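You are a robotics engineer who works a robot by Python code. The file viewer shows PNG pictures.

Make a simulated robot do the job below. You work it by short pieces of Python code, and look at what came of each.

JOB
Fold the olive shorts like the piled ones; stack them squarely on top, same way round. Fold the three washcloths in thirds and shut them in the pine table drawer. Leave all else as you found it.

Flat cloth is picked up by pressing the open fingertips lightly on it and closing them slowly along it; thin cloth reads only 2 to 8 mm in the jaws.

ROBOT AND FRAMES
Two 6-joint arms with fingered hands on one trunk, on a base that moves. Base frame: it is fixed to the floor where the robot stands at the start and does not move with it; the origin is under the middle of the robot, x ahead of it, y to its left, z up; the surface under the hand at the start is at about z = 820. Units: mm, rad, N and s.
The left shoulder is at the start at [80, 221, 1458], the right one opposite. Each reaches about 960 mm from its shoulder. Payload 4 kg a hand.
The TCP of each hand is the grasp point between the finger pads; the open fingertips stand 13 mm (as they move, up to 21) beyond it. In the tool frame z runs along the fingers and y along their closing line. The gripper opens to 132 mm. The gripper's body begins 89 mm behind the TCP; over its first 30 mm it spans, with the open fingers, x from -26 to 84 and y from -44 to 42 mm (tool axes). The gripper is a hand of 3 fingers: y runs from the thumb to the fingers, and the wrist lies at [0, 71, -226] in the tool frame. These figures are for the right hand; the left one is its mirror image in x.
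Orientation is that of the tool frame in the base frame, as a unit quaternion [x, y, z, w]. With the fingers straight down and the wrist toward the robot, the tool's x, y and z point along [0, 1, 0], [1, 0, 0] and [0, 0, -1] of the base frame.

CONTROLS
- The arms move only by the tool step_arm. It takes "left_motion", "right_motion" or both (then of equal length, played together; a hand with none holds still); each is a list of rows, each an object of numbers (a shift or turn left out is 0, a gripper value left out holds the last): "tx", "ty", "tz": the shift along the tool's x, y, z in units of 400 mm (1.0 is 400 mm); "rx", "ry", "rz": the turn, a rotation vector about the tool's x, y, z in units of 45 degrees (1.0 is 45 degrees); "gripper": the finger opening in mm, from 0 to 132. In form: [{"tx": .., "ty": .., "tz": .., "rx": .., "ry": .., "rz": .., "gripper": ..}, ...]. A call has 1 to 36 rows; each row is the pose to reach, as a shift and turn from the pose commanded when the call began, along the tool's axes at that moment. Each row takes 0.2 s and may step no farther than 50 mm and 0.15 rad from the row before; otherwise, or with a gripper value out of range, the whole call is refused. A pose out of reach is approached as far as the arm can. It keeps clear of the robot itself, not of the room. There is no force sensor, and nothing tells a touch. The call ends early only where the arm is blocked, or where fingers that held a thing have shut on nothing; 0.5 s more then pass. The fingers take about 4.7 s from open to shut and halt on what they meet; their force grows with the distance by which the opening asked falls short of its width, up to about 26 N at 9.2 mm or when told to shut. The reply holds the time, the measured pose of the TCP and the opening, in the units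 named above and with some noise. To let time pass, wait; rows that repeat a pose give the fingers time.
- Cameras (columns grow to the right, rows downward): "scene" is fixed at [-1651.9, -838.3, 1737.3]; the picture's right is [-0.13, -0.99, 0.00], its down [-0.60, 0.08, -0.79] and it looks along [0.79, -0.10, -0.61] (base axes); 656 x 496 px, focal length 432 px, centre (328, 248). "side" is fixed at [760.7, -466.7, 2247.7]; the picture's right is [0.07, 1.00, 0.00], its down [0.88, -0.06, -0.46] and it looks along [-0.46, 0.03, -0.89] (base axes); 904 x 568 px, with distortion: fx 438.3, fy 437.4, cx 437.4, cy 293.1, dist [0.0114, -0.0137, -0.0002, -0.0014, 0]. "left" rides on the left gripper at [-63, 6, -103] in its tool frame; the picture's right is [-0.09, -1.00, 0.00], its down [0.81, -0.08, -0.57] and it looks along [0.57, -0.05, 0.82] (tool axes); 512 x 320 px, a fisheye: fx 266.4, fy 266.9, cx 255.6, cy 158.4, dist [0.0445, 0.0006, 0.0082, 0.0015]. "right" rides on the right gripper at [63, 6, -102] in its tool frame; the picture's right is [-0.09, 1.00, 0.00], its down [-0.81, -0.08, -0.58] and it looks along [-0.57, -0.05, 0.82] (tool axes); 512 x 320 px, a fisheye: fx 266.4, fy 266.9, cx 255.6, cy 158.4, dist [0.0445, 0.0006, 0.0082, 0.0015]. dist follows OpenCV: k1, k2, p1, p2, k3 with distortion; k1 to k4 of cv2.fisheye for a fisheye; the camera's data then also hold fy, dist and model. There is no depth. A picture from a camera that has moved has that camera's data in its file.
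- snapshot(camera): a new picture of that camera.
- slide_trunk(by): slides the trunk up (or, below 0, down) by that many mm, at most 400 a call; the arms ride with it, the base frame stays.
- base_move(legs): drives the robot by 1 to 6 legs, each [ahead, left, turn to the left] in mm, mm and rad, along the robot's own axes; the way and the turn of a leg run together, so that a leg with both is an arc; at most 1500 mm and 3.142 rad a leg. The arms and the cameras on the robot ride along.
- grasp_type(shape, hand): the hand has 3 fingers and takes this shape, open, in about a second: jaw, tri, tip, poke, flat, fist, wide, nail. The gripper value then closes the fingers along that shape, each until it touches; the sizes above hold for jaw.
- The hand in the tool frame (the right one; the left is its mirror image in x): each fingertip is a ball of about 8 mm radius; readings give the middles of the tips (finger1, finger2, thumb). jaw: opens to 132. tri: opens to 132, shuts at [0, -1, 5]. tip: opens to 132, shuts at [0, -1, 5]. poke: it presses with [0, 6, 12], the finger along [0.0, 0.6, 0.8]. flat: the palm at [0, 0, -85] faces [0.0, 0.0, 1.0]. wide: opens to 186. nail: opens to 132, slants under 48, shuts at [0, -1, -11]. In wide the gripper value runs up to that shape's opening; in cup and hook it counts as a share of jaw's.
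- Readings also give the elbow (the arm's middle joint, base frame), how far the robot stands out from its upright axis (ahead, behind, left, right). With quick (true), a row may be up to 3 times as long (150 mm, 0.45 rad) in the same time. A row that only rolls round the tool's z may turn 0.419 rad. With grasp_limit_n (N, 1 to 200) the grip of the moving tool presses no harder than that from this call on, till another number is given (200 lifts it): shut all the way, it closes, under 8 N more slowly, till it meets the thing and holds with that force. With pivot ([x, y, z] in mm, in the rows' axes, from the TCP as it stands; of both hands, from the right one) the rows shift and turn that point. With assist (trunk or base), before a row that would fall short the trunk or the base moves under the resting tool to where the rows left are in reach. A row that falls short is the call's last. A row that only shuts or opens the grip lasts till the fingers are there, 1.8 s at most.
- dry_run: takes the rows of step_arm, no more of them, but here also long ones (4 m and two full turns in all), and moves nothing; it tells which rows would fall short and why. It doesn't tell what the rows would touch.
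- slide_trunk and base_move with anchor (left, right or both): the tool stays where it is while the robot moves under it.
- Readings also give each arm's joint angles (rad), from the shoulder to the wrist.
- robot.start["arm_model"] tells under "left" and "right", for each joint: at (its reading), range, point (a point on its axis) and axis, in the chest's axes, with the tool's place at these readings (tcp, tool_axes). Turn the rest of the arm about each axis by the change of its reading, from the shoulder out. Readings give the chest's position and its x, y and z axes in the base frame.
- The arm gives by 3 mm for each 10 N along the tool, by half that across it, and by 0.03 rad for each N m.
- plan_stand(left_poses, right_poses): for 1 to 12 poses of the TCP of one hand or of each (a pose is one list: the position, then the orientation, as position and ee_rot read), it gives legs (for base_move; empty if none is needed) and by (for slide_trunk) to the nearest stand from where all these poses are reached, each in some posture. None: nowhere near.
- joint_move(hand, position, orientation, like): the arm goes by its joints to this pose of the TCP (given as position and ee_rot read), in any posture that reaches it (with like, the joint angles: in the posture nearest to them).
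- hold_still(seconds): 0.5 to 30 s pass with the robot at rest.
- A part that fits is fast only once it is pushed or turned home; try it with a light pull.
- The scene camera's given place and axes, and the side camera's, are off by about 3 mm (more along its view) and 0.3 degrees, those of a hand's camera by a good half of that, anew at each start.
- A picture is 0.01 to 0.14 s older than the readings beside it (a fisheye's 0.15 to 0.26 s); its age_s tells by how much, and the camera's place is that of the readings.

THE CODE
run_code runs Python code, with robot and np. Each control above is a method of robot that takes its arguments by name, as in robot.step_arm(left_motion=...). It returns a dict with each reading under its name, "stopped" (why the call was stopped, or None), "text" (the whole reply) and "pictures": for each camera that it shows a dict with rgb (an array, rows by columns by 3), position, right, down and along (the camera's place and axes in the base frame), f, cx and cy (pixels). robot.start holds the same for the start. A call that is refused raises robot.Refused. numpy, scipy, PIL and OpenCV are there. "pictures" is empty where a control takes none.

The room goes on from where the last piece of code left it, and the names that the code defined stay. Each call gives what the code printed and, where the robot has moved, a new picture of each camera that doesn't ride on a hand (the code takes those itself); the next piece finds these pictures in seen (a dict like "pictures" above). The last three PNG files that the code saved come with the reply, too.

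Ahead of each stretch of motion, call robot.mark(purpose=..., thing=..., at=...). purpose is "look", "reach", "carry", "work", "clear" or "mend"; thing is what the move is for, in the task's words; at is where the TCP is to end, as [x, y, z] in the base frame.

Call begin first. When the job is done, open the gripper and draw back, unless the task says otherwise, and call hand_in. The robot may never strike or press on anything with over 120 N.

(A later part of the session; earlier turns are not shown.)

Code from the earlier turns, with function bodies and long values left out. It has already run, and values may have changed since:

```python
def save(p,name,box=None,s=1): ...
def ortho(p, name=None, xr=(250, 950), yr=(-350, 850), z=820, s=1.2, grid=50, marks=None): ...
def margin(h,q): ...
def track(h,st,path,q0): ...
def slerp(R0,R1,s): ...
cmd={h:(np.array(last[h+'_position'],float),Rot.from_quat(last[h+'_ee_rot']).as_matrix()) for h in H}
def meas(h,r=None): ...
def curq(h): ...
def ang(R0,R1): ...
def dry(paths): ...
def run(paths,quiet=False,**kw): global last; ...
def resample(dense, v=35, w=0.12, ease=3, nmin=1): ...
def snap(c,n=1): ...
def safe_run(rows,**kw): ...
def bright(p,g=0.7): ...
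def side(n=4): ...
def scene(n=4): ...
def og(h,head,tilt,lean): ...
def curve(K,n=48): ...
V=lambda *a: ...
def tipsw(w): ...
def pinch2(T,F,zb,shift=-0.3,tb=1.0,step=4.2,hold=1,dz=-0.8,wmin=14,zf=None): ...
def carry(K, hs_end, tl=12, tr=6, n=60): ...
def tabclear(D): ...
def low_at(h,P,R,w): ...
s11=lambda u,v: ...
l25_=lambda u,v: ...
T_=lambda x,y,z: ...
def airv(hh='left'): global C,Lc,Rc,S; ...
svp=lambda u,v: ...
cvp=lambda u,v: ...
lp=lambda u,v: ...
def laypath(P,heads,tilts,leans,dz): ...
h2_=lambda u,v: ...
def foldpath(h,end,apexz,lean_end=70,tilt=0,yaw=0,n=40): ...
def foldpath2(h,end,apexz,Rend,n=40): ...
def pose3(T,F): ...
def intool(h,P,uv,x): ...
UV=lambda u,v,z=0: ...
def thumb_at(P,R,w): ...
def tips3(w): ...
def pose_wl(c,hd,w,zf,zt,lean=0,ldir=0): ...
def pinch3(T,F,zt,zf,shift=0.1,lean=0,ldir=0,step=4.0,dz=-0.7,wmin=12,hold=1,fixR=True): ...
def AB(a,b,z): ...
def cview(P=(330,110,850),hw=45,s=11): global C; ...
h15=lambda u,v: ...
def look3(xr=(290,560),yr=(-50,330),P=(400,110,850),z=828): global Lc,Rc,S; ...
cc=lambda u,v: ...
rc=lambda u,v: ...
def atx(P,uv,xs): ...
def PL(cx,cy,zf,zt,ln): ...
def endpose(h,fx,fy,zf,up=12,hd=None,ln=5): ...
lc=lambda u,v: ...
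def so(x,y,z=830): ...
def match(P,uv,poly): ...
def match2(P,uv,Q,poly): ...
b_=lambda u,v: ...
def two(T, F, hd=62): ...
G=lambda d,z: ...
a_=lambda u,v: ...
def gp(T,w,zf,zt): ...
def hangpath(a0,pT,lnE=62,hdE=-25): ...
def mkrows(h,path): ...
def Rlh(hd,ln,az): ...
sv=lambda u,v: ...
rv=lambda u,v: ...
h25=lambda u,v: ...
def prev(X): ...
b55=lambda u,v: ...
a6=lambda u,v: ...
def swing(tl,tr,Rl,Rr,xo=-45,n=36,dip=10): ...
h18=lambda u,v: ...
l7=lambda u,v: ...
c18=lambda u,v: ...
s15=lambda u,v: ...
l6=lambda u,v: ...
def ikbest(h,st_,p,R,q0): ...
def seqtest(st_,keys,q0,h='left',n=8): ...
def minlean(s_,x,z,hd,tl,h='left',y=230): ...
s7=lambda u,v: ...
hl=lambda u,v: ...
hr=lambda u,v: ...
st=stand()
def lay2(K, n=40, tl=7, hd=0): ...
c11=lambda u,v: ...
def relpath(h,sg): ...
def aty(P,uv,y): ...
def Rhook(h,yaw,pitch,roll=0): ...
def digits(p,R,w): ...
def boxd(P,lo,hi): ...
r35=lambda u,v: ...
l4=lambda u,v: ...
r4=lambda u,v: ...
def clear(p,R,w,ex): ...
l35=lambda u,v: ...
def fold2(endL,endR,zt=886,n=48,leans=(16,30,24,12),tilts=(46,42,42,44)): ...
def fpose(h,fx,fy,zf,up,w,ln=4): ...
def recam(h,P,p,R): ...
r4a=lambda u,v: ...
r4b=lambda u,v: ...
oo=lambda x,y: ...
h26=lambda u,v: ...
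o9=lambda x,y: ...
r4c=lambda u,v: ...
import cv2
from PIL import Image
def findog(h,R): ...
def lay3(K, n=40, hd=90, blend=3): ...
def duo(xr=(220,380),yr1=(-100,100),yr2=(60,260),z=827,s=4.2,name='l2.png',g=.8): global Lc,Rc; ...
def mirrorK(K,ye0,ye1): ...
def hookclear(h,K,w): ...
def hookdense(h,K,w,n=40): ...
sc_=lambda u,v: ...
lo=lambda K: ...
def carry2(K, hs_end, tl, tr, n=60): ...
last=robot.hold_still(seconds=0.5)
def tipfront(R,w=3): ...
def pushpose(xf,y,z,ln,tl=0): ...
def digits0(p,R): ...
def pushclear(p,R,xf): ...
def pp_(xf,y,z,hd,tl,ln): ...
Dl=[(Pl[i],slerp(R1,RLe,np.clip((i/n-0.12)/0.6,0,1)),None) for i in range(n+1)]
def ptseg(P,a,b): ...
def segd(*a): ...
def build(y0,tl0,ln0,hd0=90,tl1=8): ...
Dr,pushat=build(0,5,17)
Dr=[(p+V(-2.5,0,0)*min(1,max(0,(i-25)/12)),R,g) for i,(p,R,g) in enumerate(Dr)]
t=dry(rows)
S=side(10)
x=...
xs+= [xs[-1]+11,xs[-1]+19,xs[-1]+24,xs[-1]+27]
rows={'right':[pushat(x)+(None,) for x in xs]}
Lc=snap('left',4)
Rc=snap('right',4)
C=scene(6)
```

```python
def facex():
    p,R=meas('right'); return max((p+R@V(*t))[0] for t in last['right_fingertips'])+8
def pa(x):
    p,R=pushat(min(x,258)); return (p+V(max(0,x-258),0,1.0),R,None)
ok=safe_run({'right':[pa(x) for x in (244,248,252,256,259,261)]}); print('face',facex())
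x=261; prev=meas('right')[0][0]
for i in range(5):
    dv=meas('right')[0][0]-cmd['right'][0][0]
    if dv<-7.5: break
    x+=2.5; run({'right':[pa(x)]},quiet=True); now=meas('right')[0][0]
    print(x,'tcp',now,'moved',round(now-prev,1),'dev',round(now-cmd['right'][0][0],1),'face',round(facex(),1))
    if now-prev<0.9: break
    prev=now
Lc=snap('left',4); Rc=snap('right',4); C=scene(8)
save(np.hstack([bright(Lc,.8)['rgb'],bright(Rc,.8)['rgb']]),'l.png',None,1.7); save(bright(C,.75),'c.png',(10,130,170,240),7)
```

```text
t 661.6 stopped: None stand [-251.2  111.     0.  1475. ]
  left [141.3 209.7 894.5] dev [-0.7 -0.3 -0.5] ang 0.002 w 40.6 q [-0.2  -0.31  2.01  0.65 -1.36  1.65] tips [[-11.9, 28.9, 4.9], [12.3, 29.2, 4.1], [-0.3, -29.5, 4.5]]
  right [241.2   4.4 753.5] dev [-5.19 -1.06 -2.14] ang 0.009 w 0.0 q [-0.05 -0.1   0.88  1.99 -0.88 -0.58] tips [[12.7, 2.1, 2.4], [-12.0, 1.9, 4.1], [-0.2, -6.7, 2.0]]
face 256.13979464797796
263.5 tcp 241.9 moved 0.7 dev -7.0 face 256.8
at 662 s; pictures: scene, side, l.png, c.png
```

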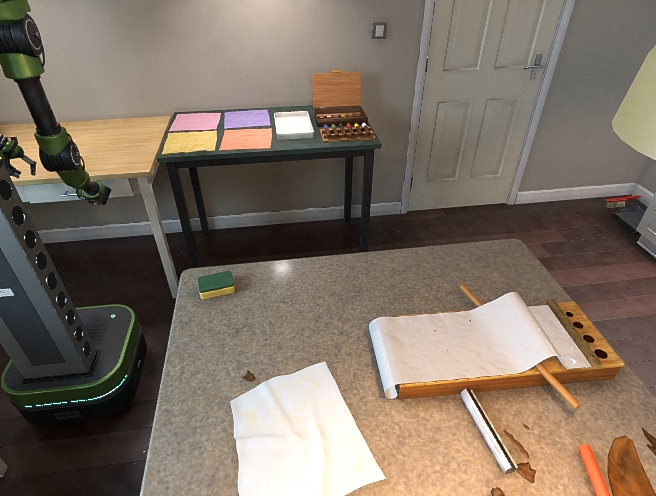

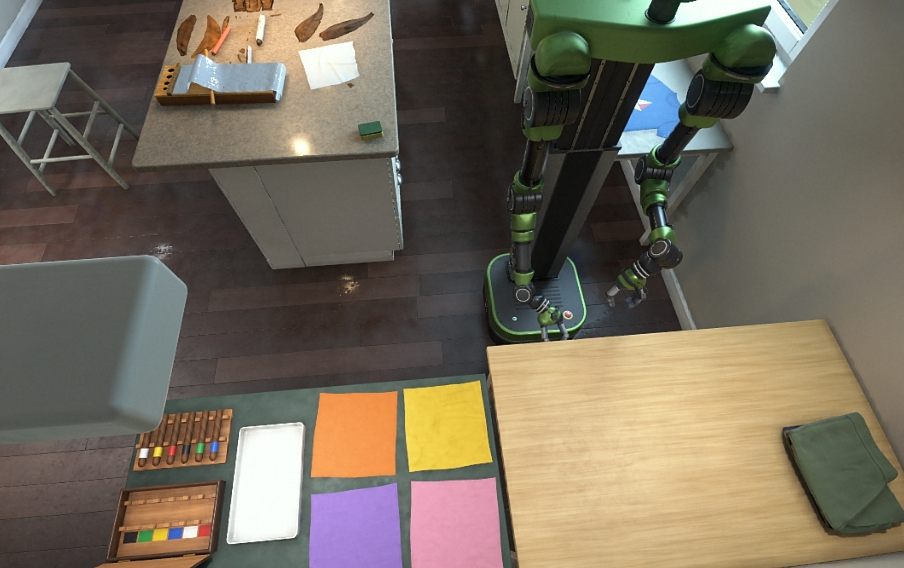

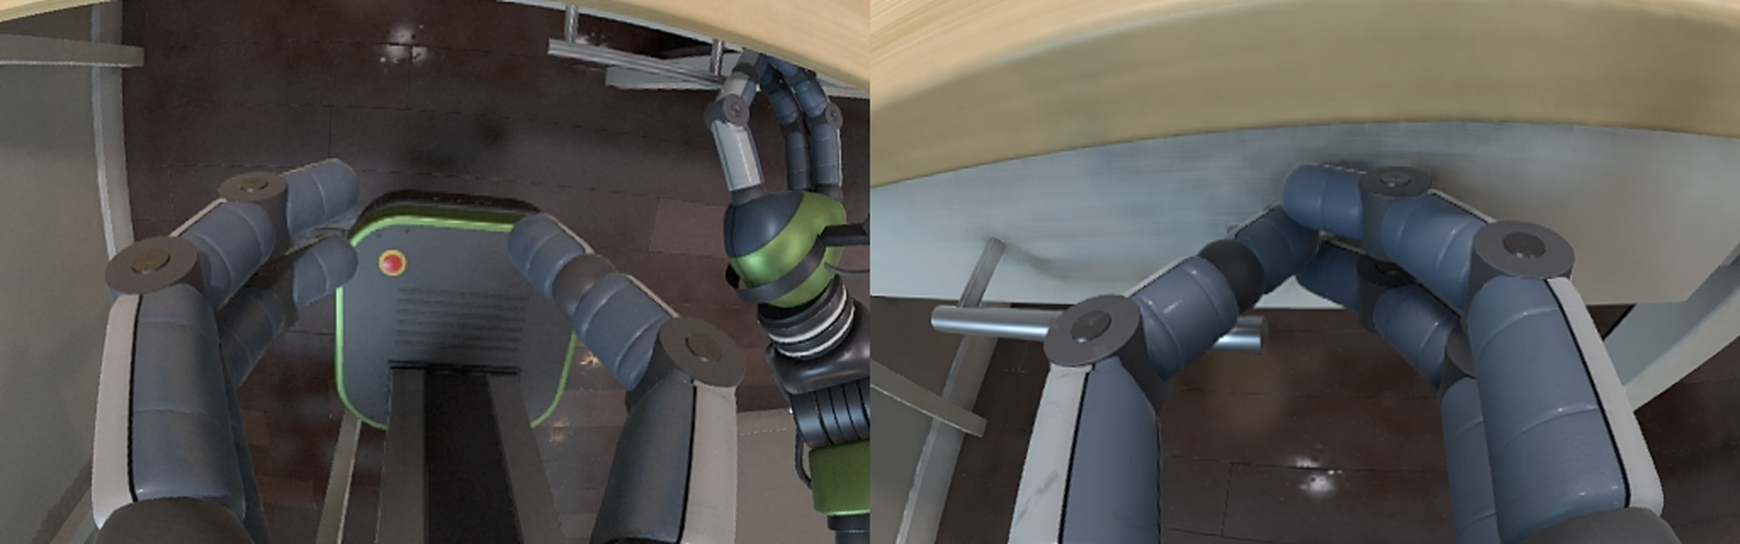

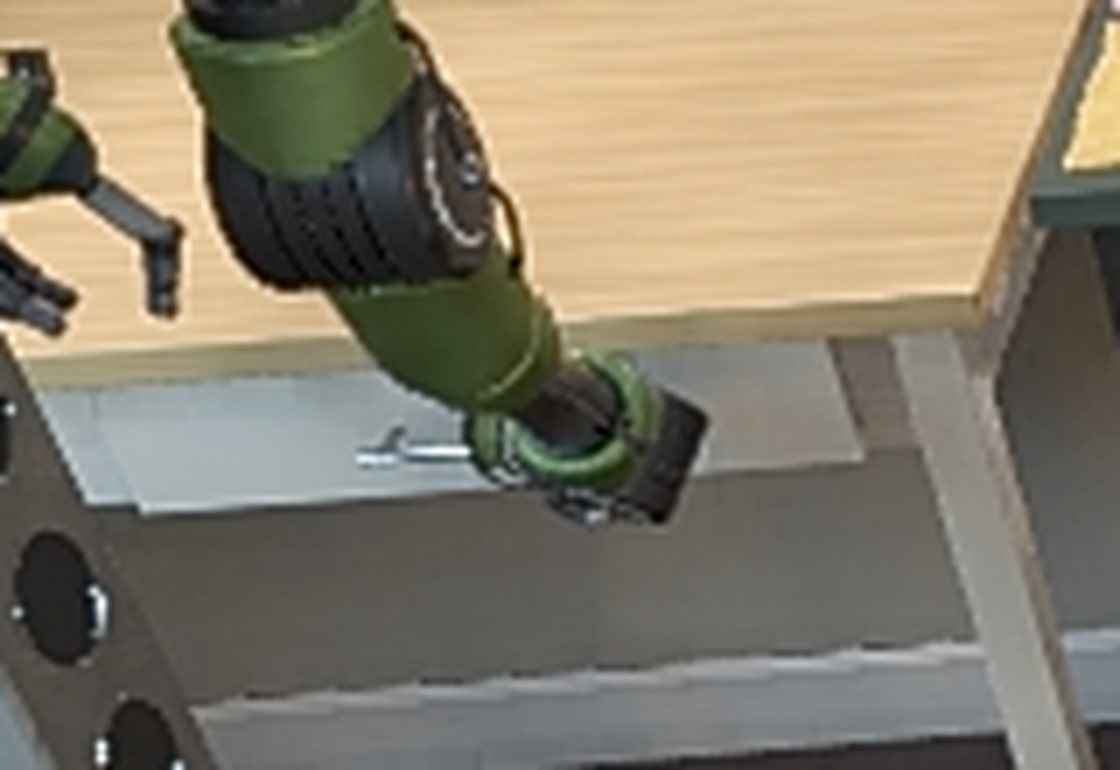

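```python
prev=meas('right')[0][0]; x+=3; run({'right':[pa(x)]},quiet=True); now=meas('right')[0][0]
print(x,'tcp',now,'moved',round(now-prev,1),'dev',round(now-cmd['right'][0][0],1),'face',round(facex(),1))
C=scene(10); P0=robot.start['pictures']['scene']
def crop(p,box,s=10,g=.75):
    a=(255*(np.asarray(p['rgb'])/255.)**g).astype(np.uint8)[box[1]:box[3],box[0]:box[2]]; return cv2.resize(a,None,fx=s,fy=s,interpolation=cv2.INTER_CUBIC)
Image.fromarray(np.vstack([crop(P0,(15,165,160,215)),crop(C,(15,165,160,215))])).save('c.png')
```

```text
266.5 tcp 242.7 moved 0.8 dev -9.2 face 255.8
at 663 s; pictures: scene, side, c.png
```

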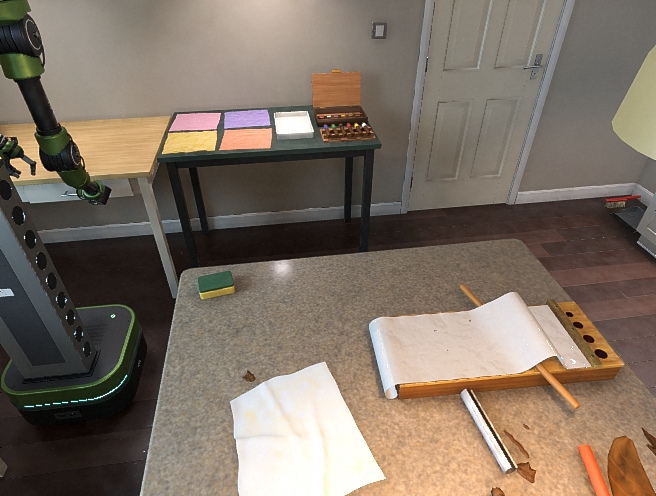

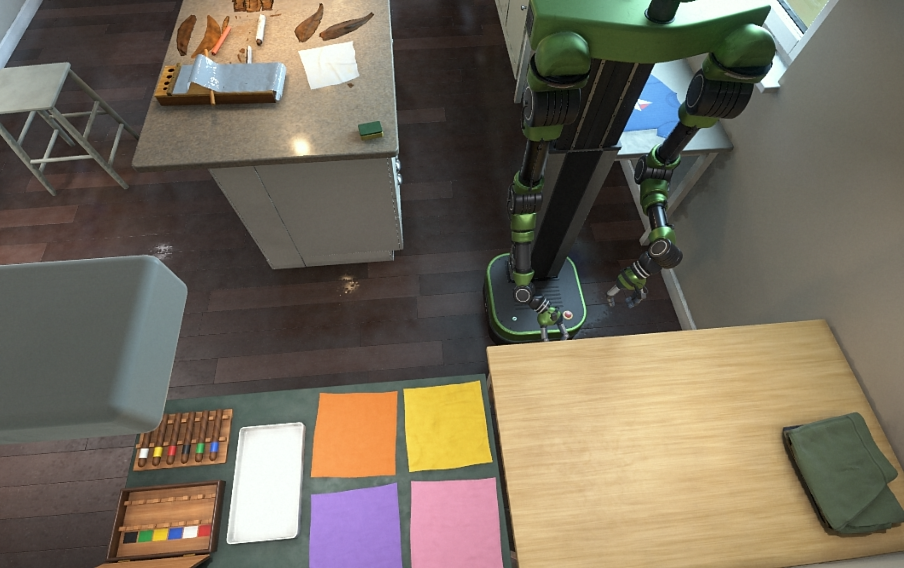

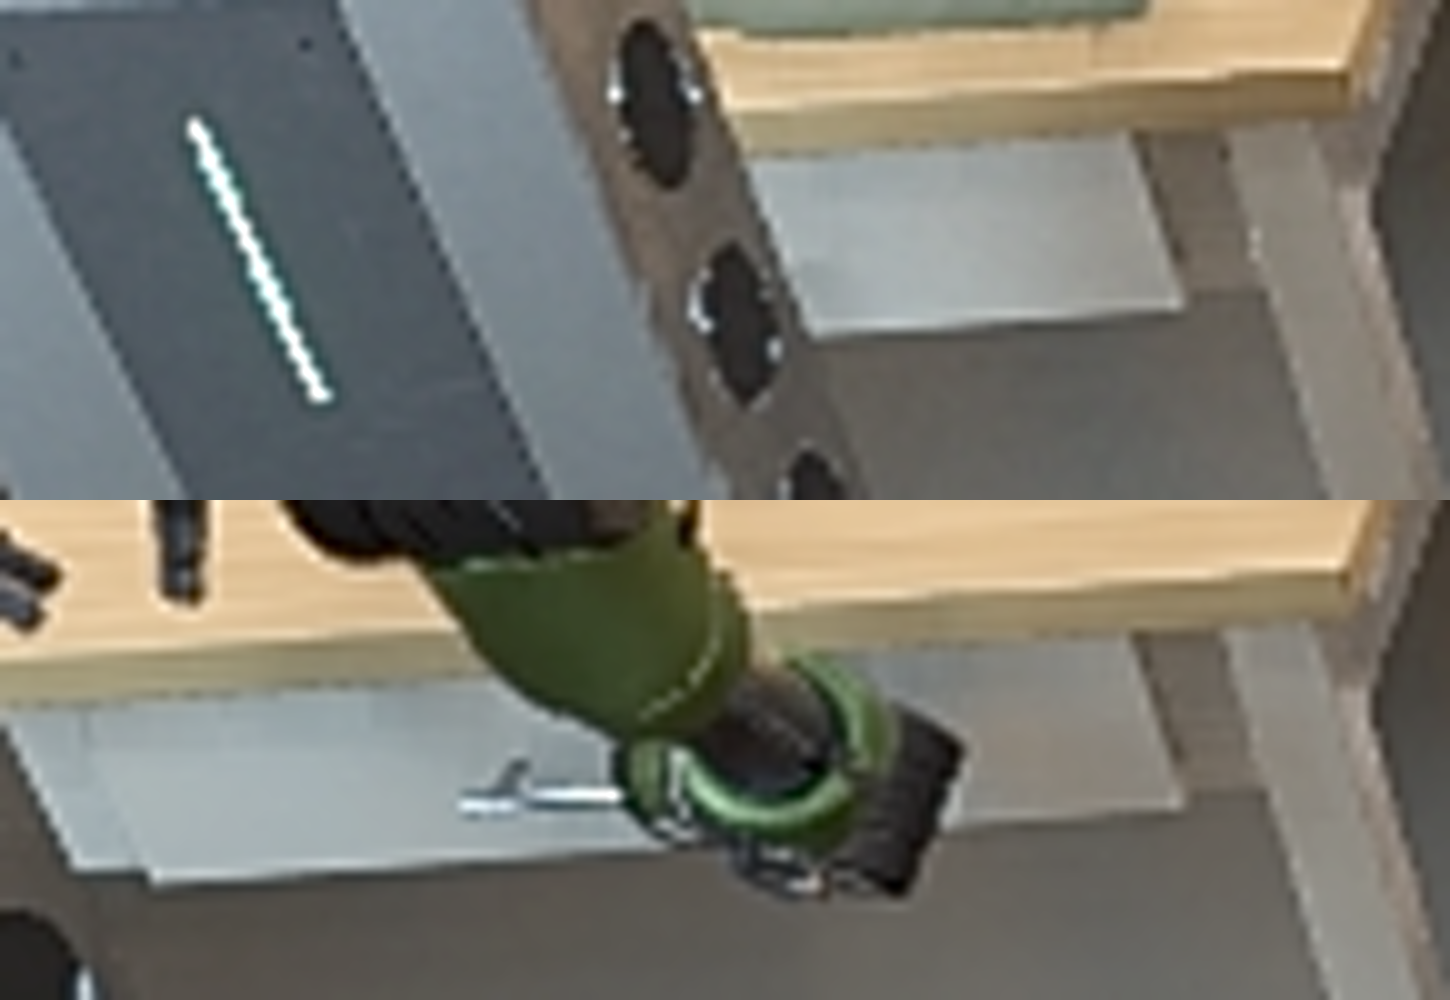

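```python
robot.mark(purpose='clear',thing='pine table drawer',at=[120,0,850])
p0,R0=cmd['right']; n=40; Re=og('right',90,6,35)
Pp=curve([p0,p0+V(-30,0,5),p0+V(-70,-1,16),V(142,0,808),V(120,0,850)],n)
Dr=[(Pp[i],slerp(R0,Re,np.clip((i/n-0.4)/0.6,0,1)),None if i<16 else 60.) for i in range(n+1)]
print([tuple(map(float,pushclear(p,R,257))) for p,R,_ in Dr[2::5]])
rows=resample({'right':Dr},v=16,w=0.09,ease=3)
rows['right']+= [rows['right'][-1]]*2
ok=safe_run(rows)
S=side(10); C=scene(10)
P0=robot.start['pictures']
Image.fromarray(np.vstack([np.asarray(P0['side']['rgb']),np.asarray(S['rgb'])]).astype(np.uint8)).save('s.png')
Image.fromarray(np.hstack([np.asarray(P0['scene']['rgb']),np.asarray(C['rgb'])]).astype(np.uint8)).save('c.png')
Image.fromarray(np.hstack([crop(P0['side'],(765,395,904,555),5,.7),crop(S,(765,395,904,555),5,.7)])).save('o.png')
```

```text
[(7.9, 8.9, 9.7), (12.2, 23.5, 3.9), (17.6, 40.5, 5.7), (28.4, 60.1, 22.0), (44.2, 79.7, 47.0), (63.2, 100.2, 75.6), (78.5, 119.2, 102.1), (91.3, 135.3, 123.5)]
t 666.0 stopped: None stand [-251.1  111.     0.  1475. ]
  left [141.6 209.7 894.4] dev [-0.4 -0.3 -0.6] ang 0.002 w 40.6 q [-0.2  -0.31  2.01  0.65 -1.36  1.65] tips [[-11.9, 28.9, 4.9], [12.3, 29.2, 4.1], [-0.3, -29.5, 4.5]]
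  right [120.4  -0.5 849.7] dev [ 0.4 -0.5 -0.3] ang 0.005 w 60.2 q [-0.08 -0.54  1.91  0.97 -0.97  0.98] tips [[11.4, 38.2, 5.8], [-12.8, 38.1, 4.6], [0.4, -38.8, 4.7]]
at 666 s; pictures: scene, side, s.png, c.png, o.png
```

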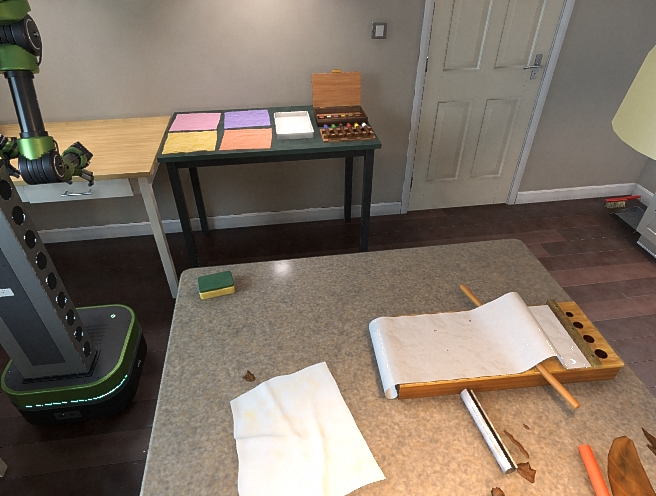

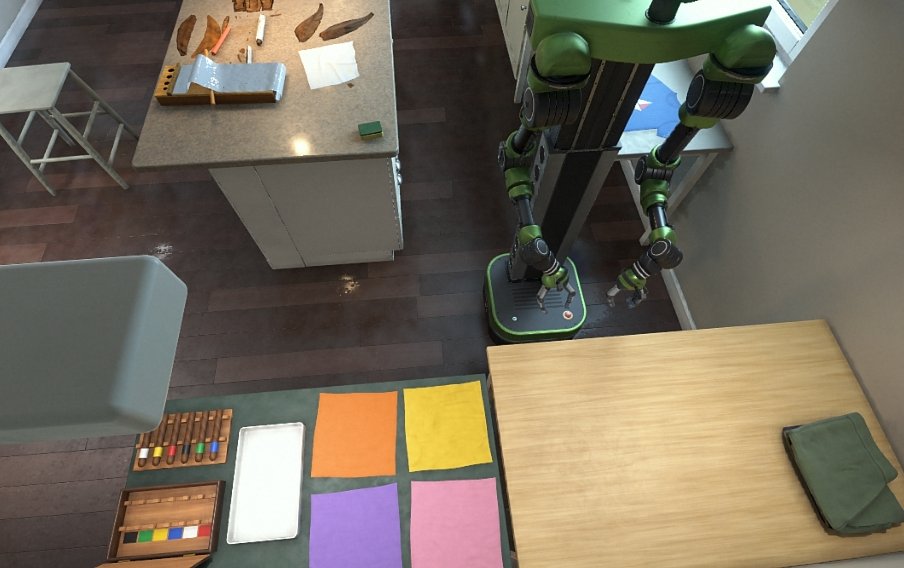

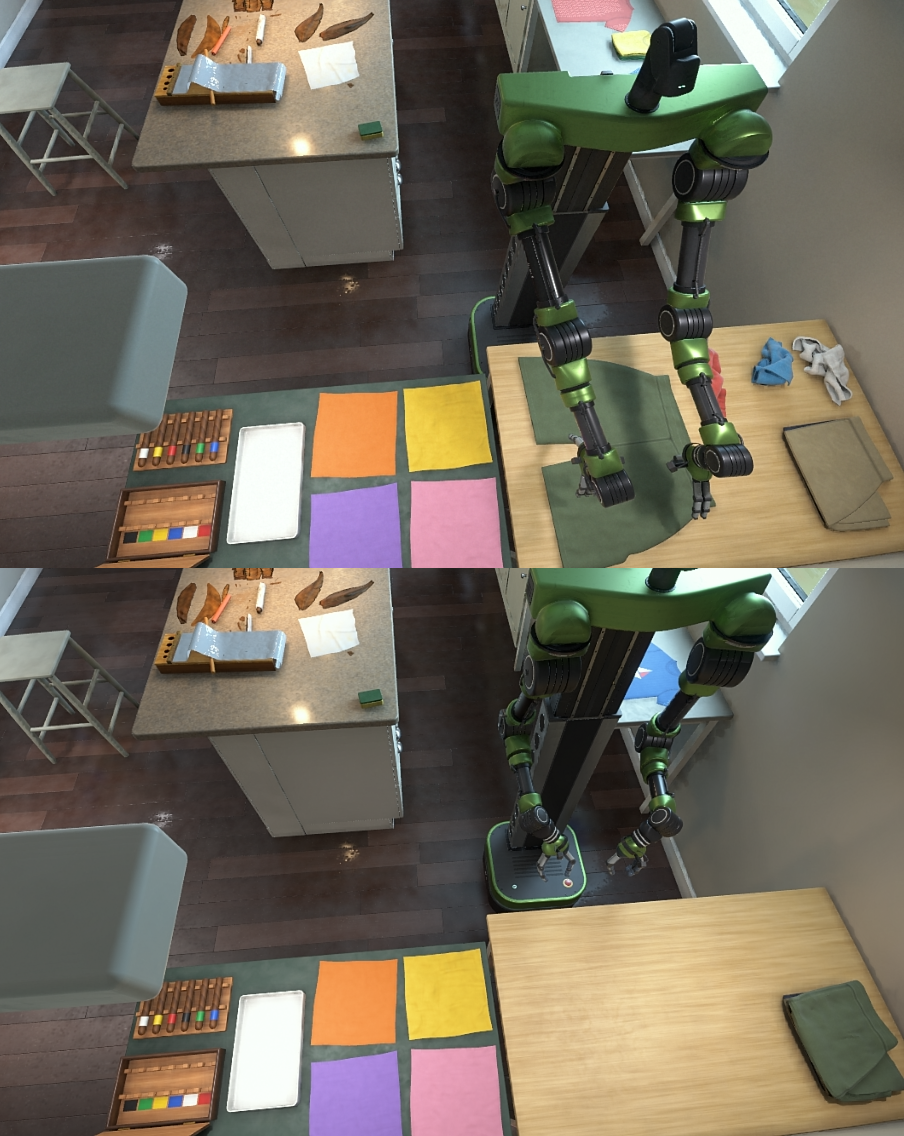

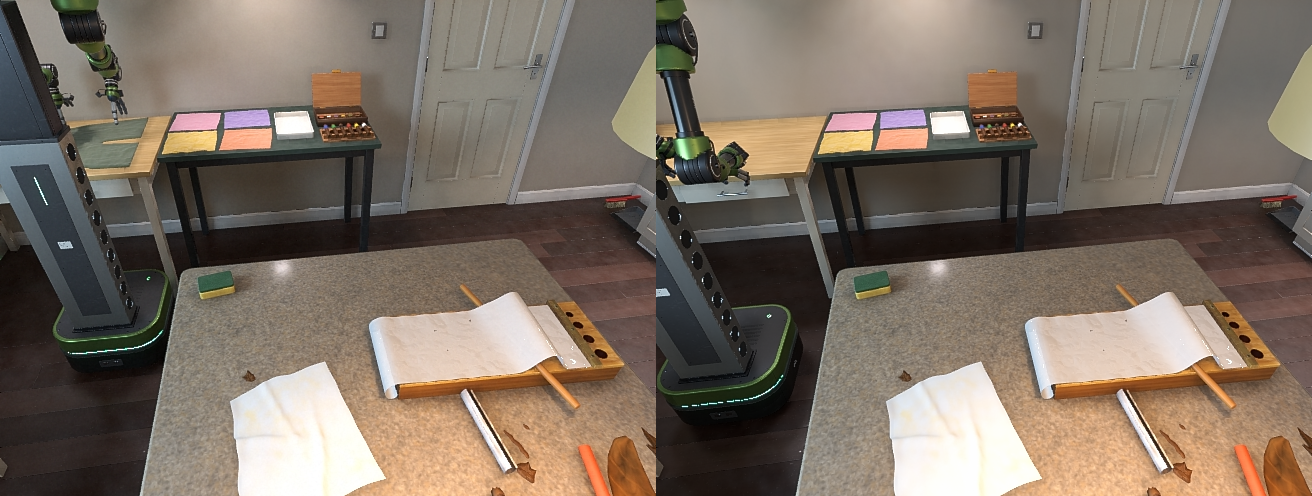

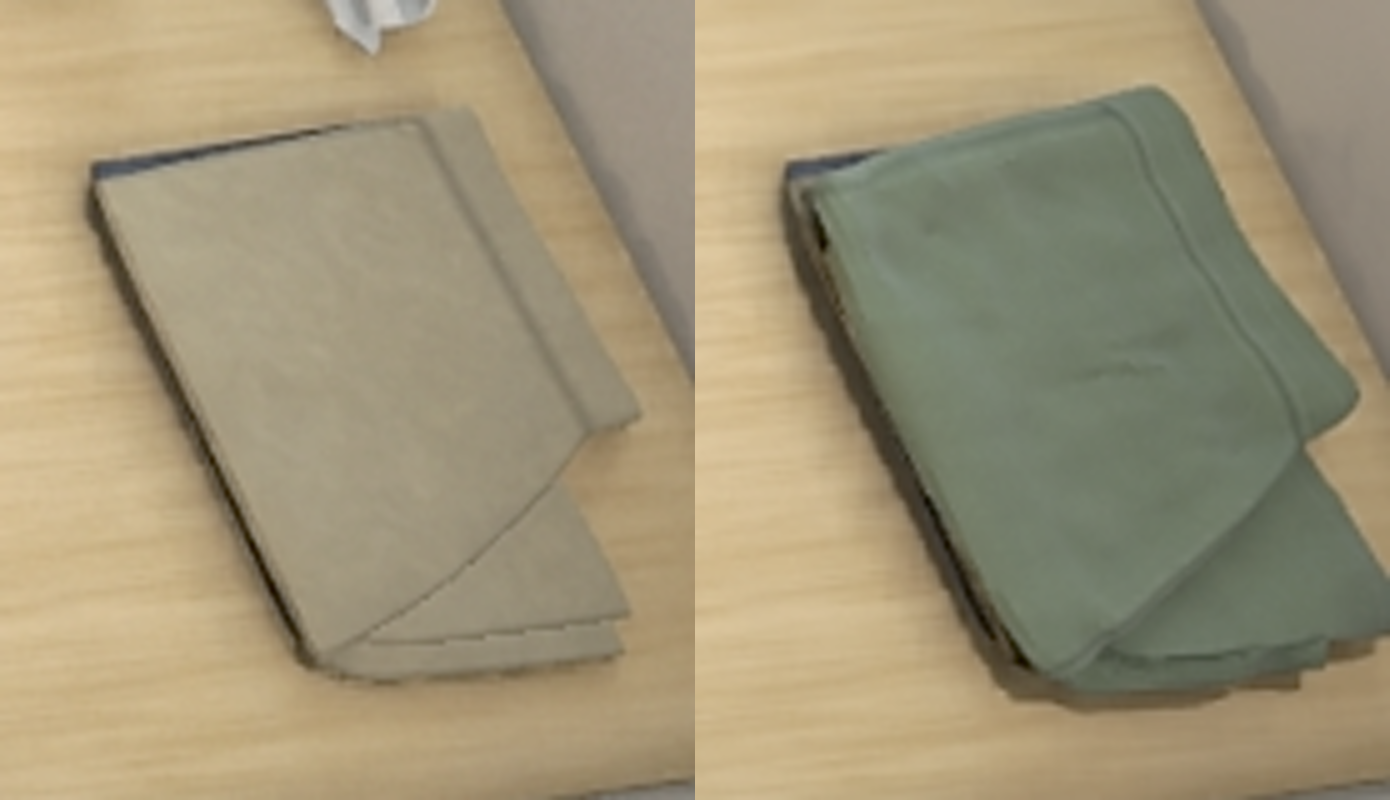

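```python
C=scene(10)
Image.fromarray(np.vstack([crop(P0['scene'],(15,165,160,215)),crop(C,(15,165,160,215))])).save('c.png')
Rc=snap('right',4); Lc=snap('left',4); save(np.hstack([bright(Lc,.8)['rgb'],bright(Rc,.8)['rgb']]),'l.png',None,1.6)
```

```text
at 666 s; pictures: c.png, l.png
```

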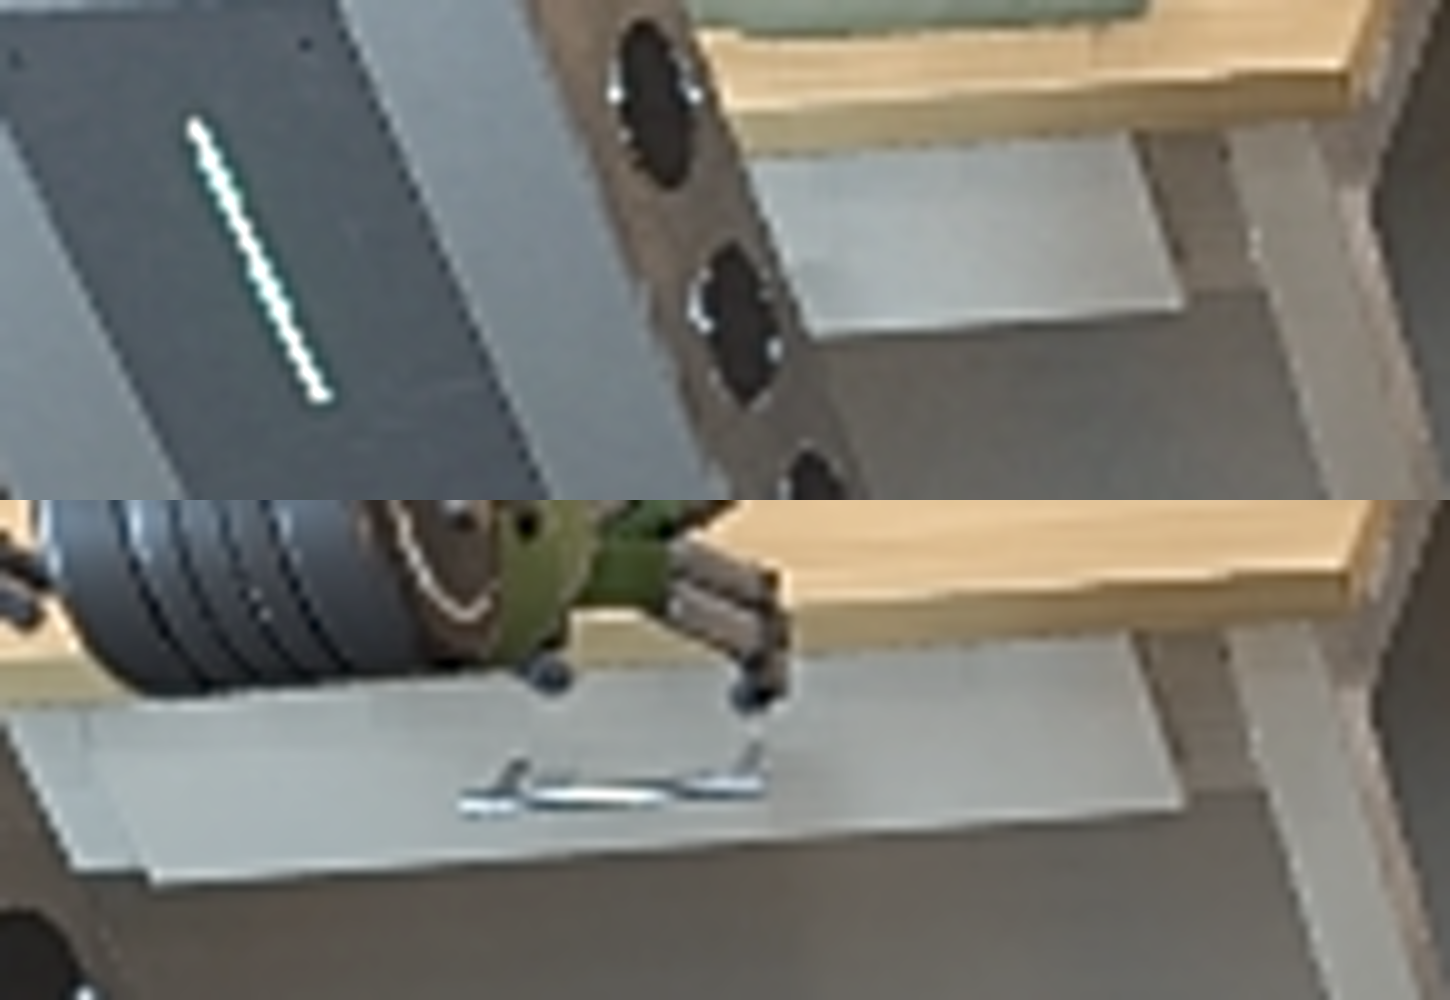

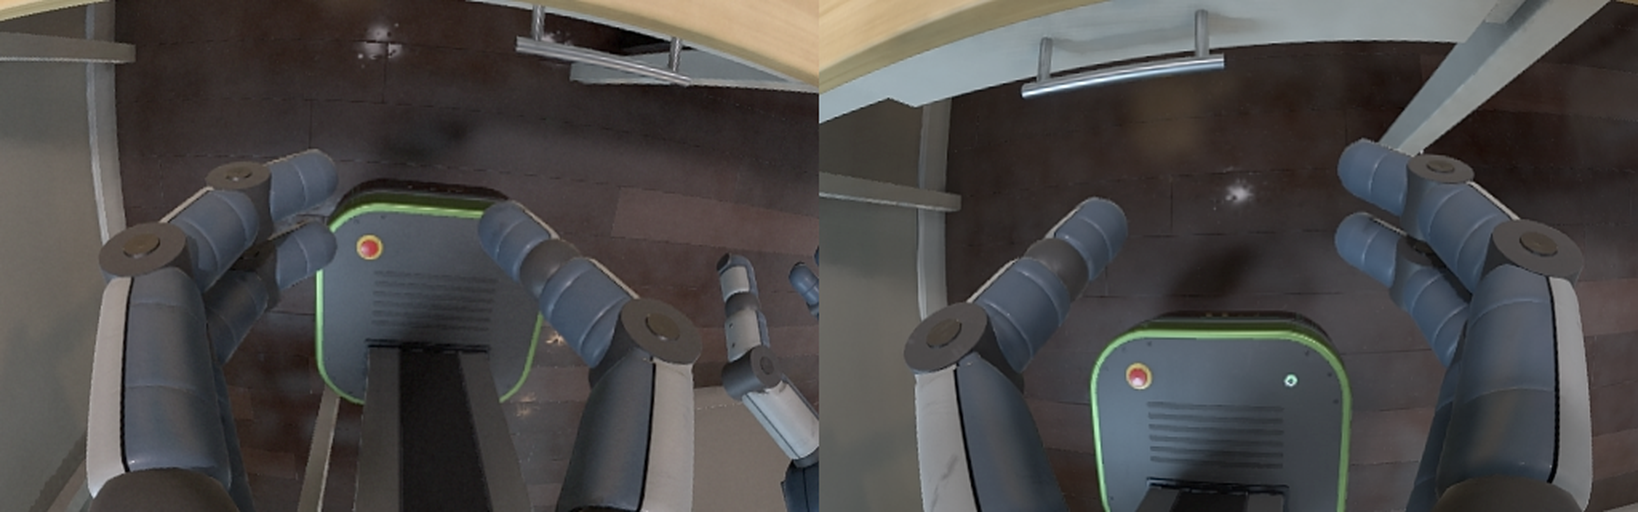

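Request:
hand_in()

```text
Handed in.
```

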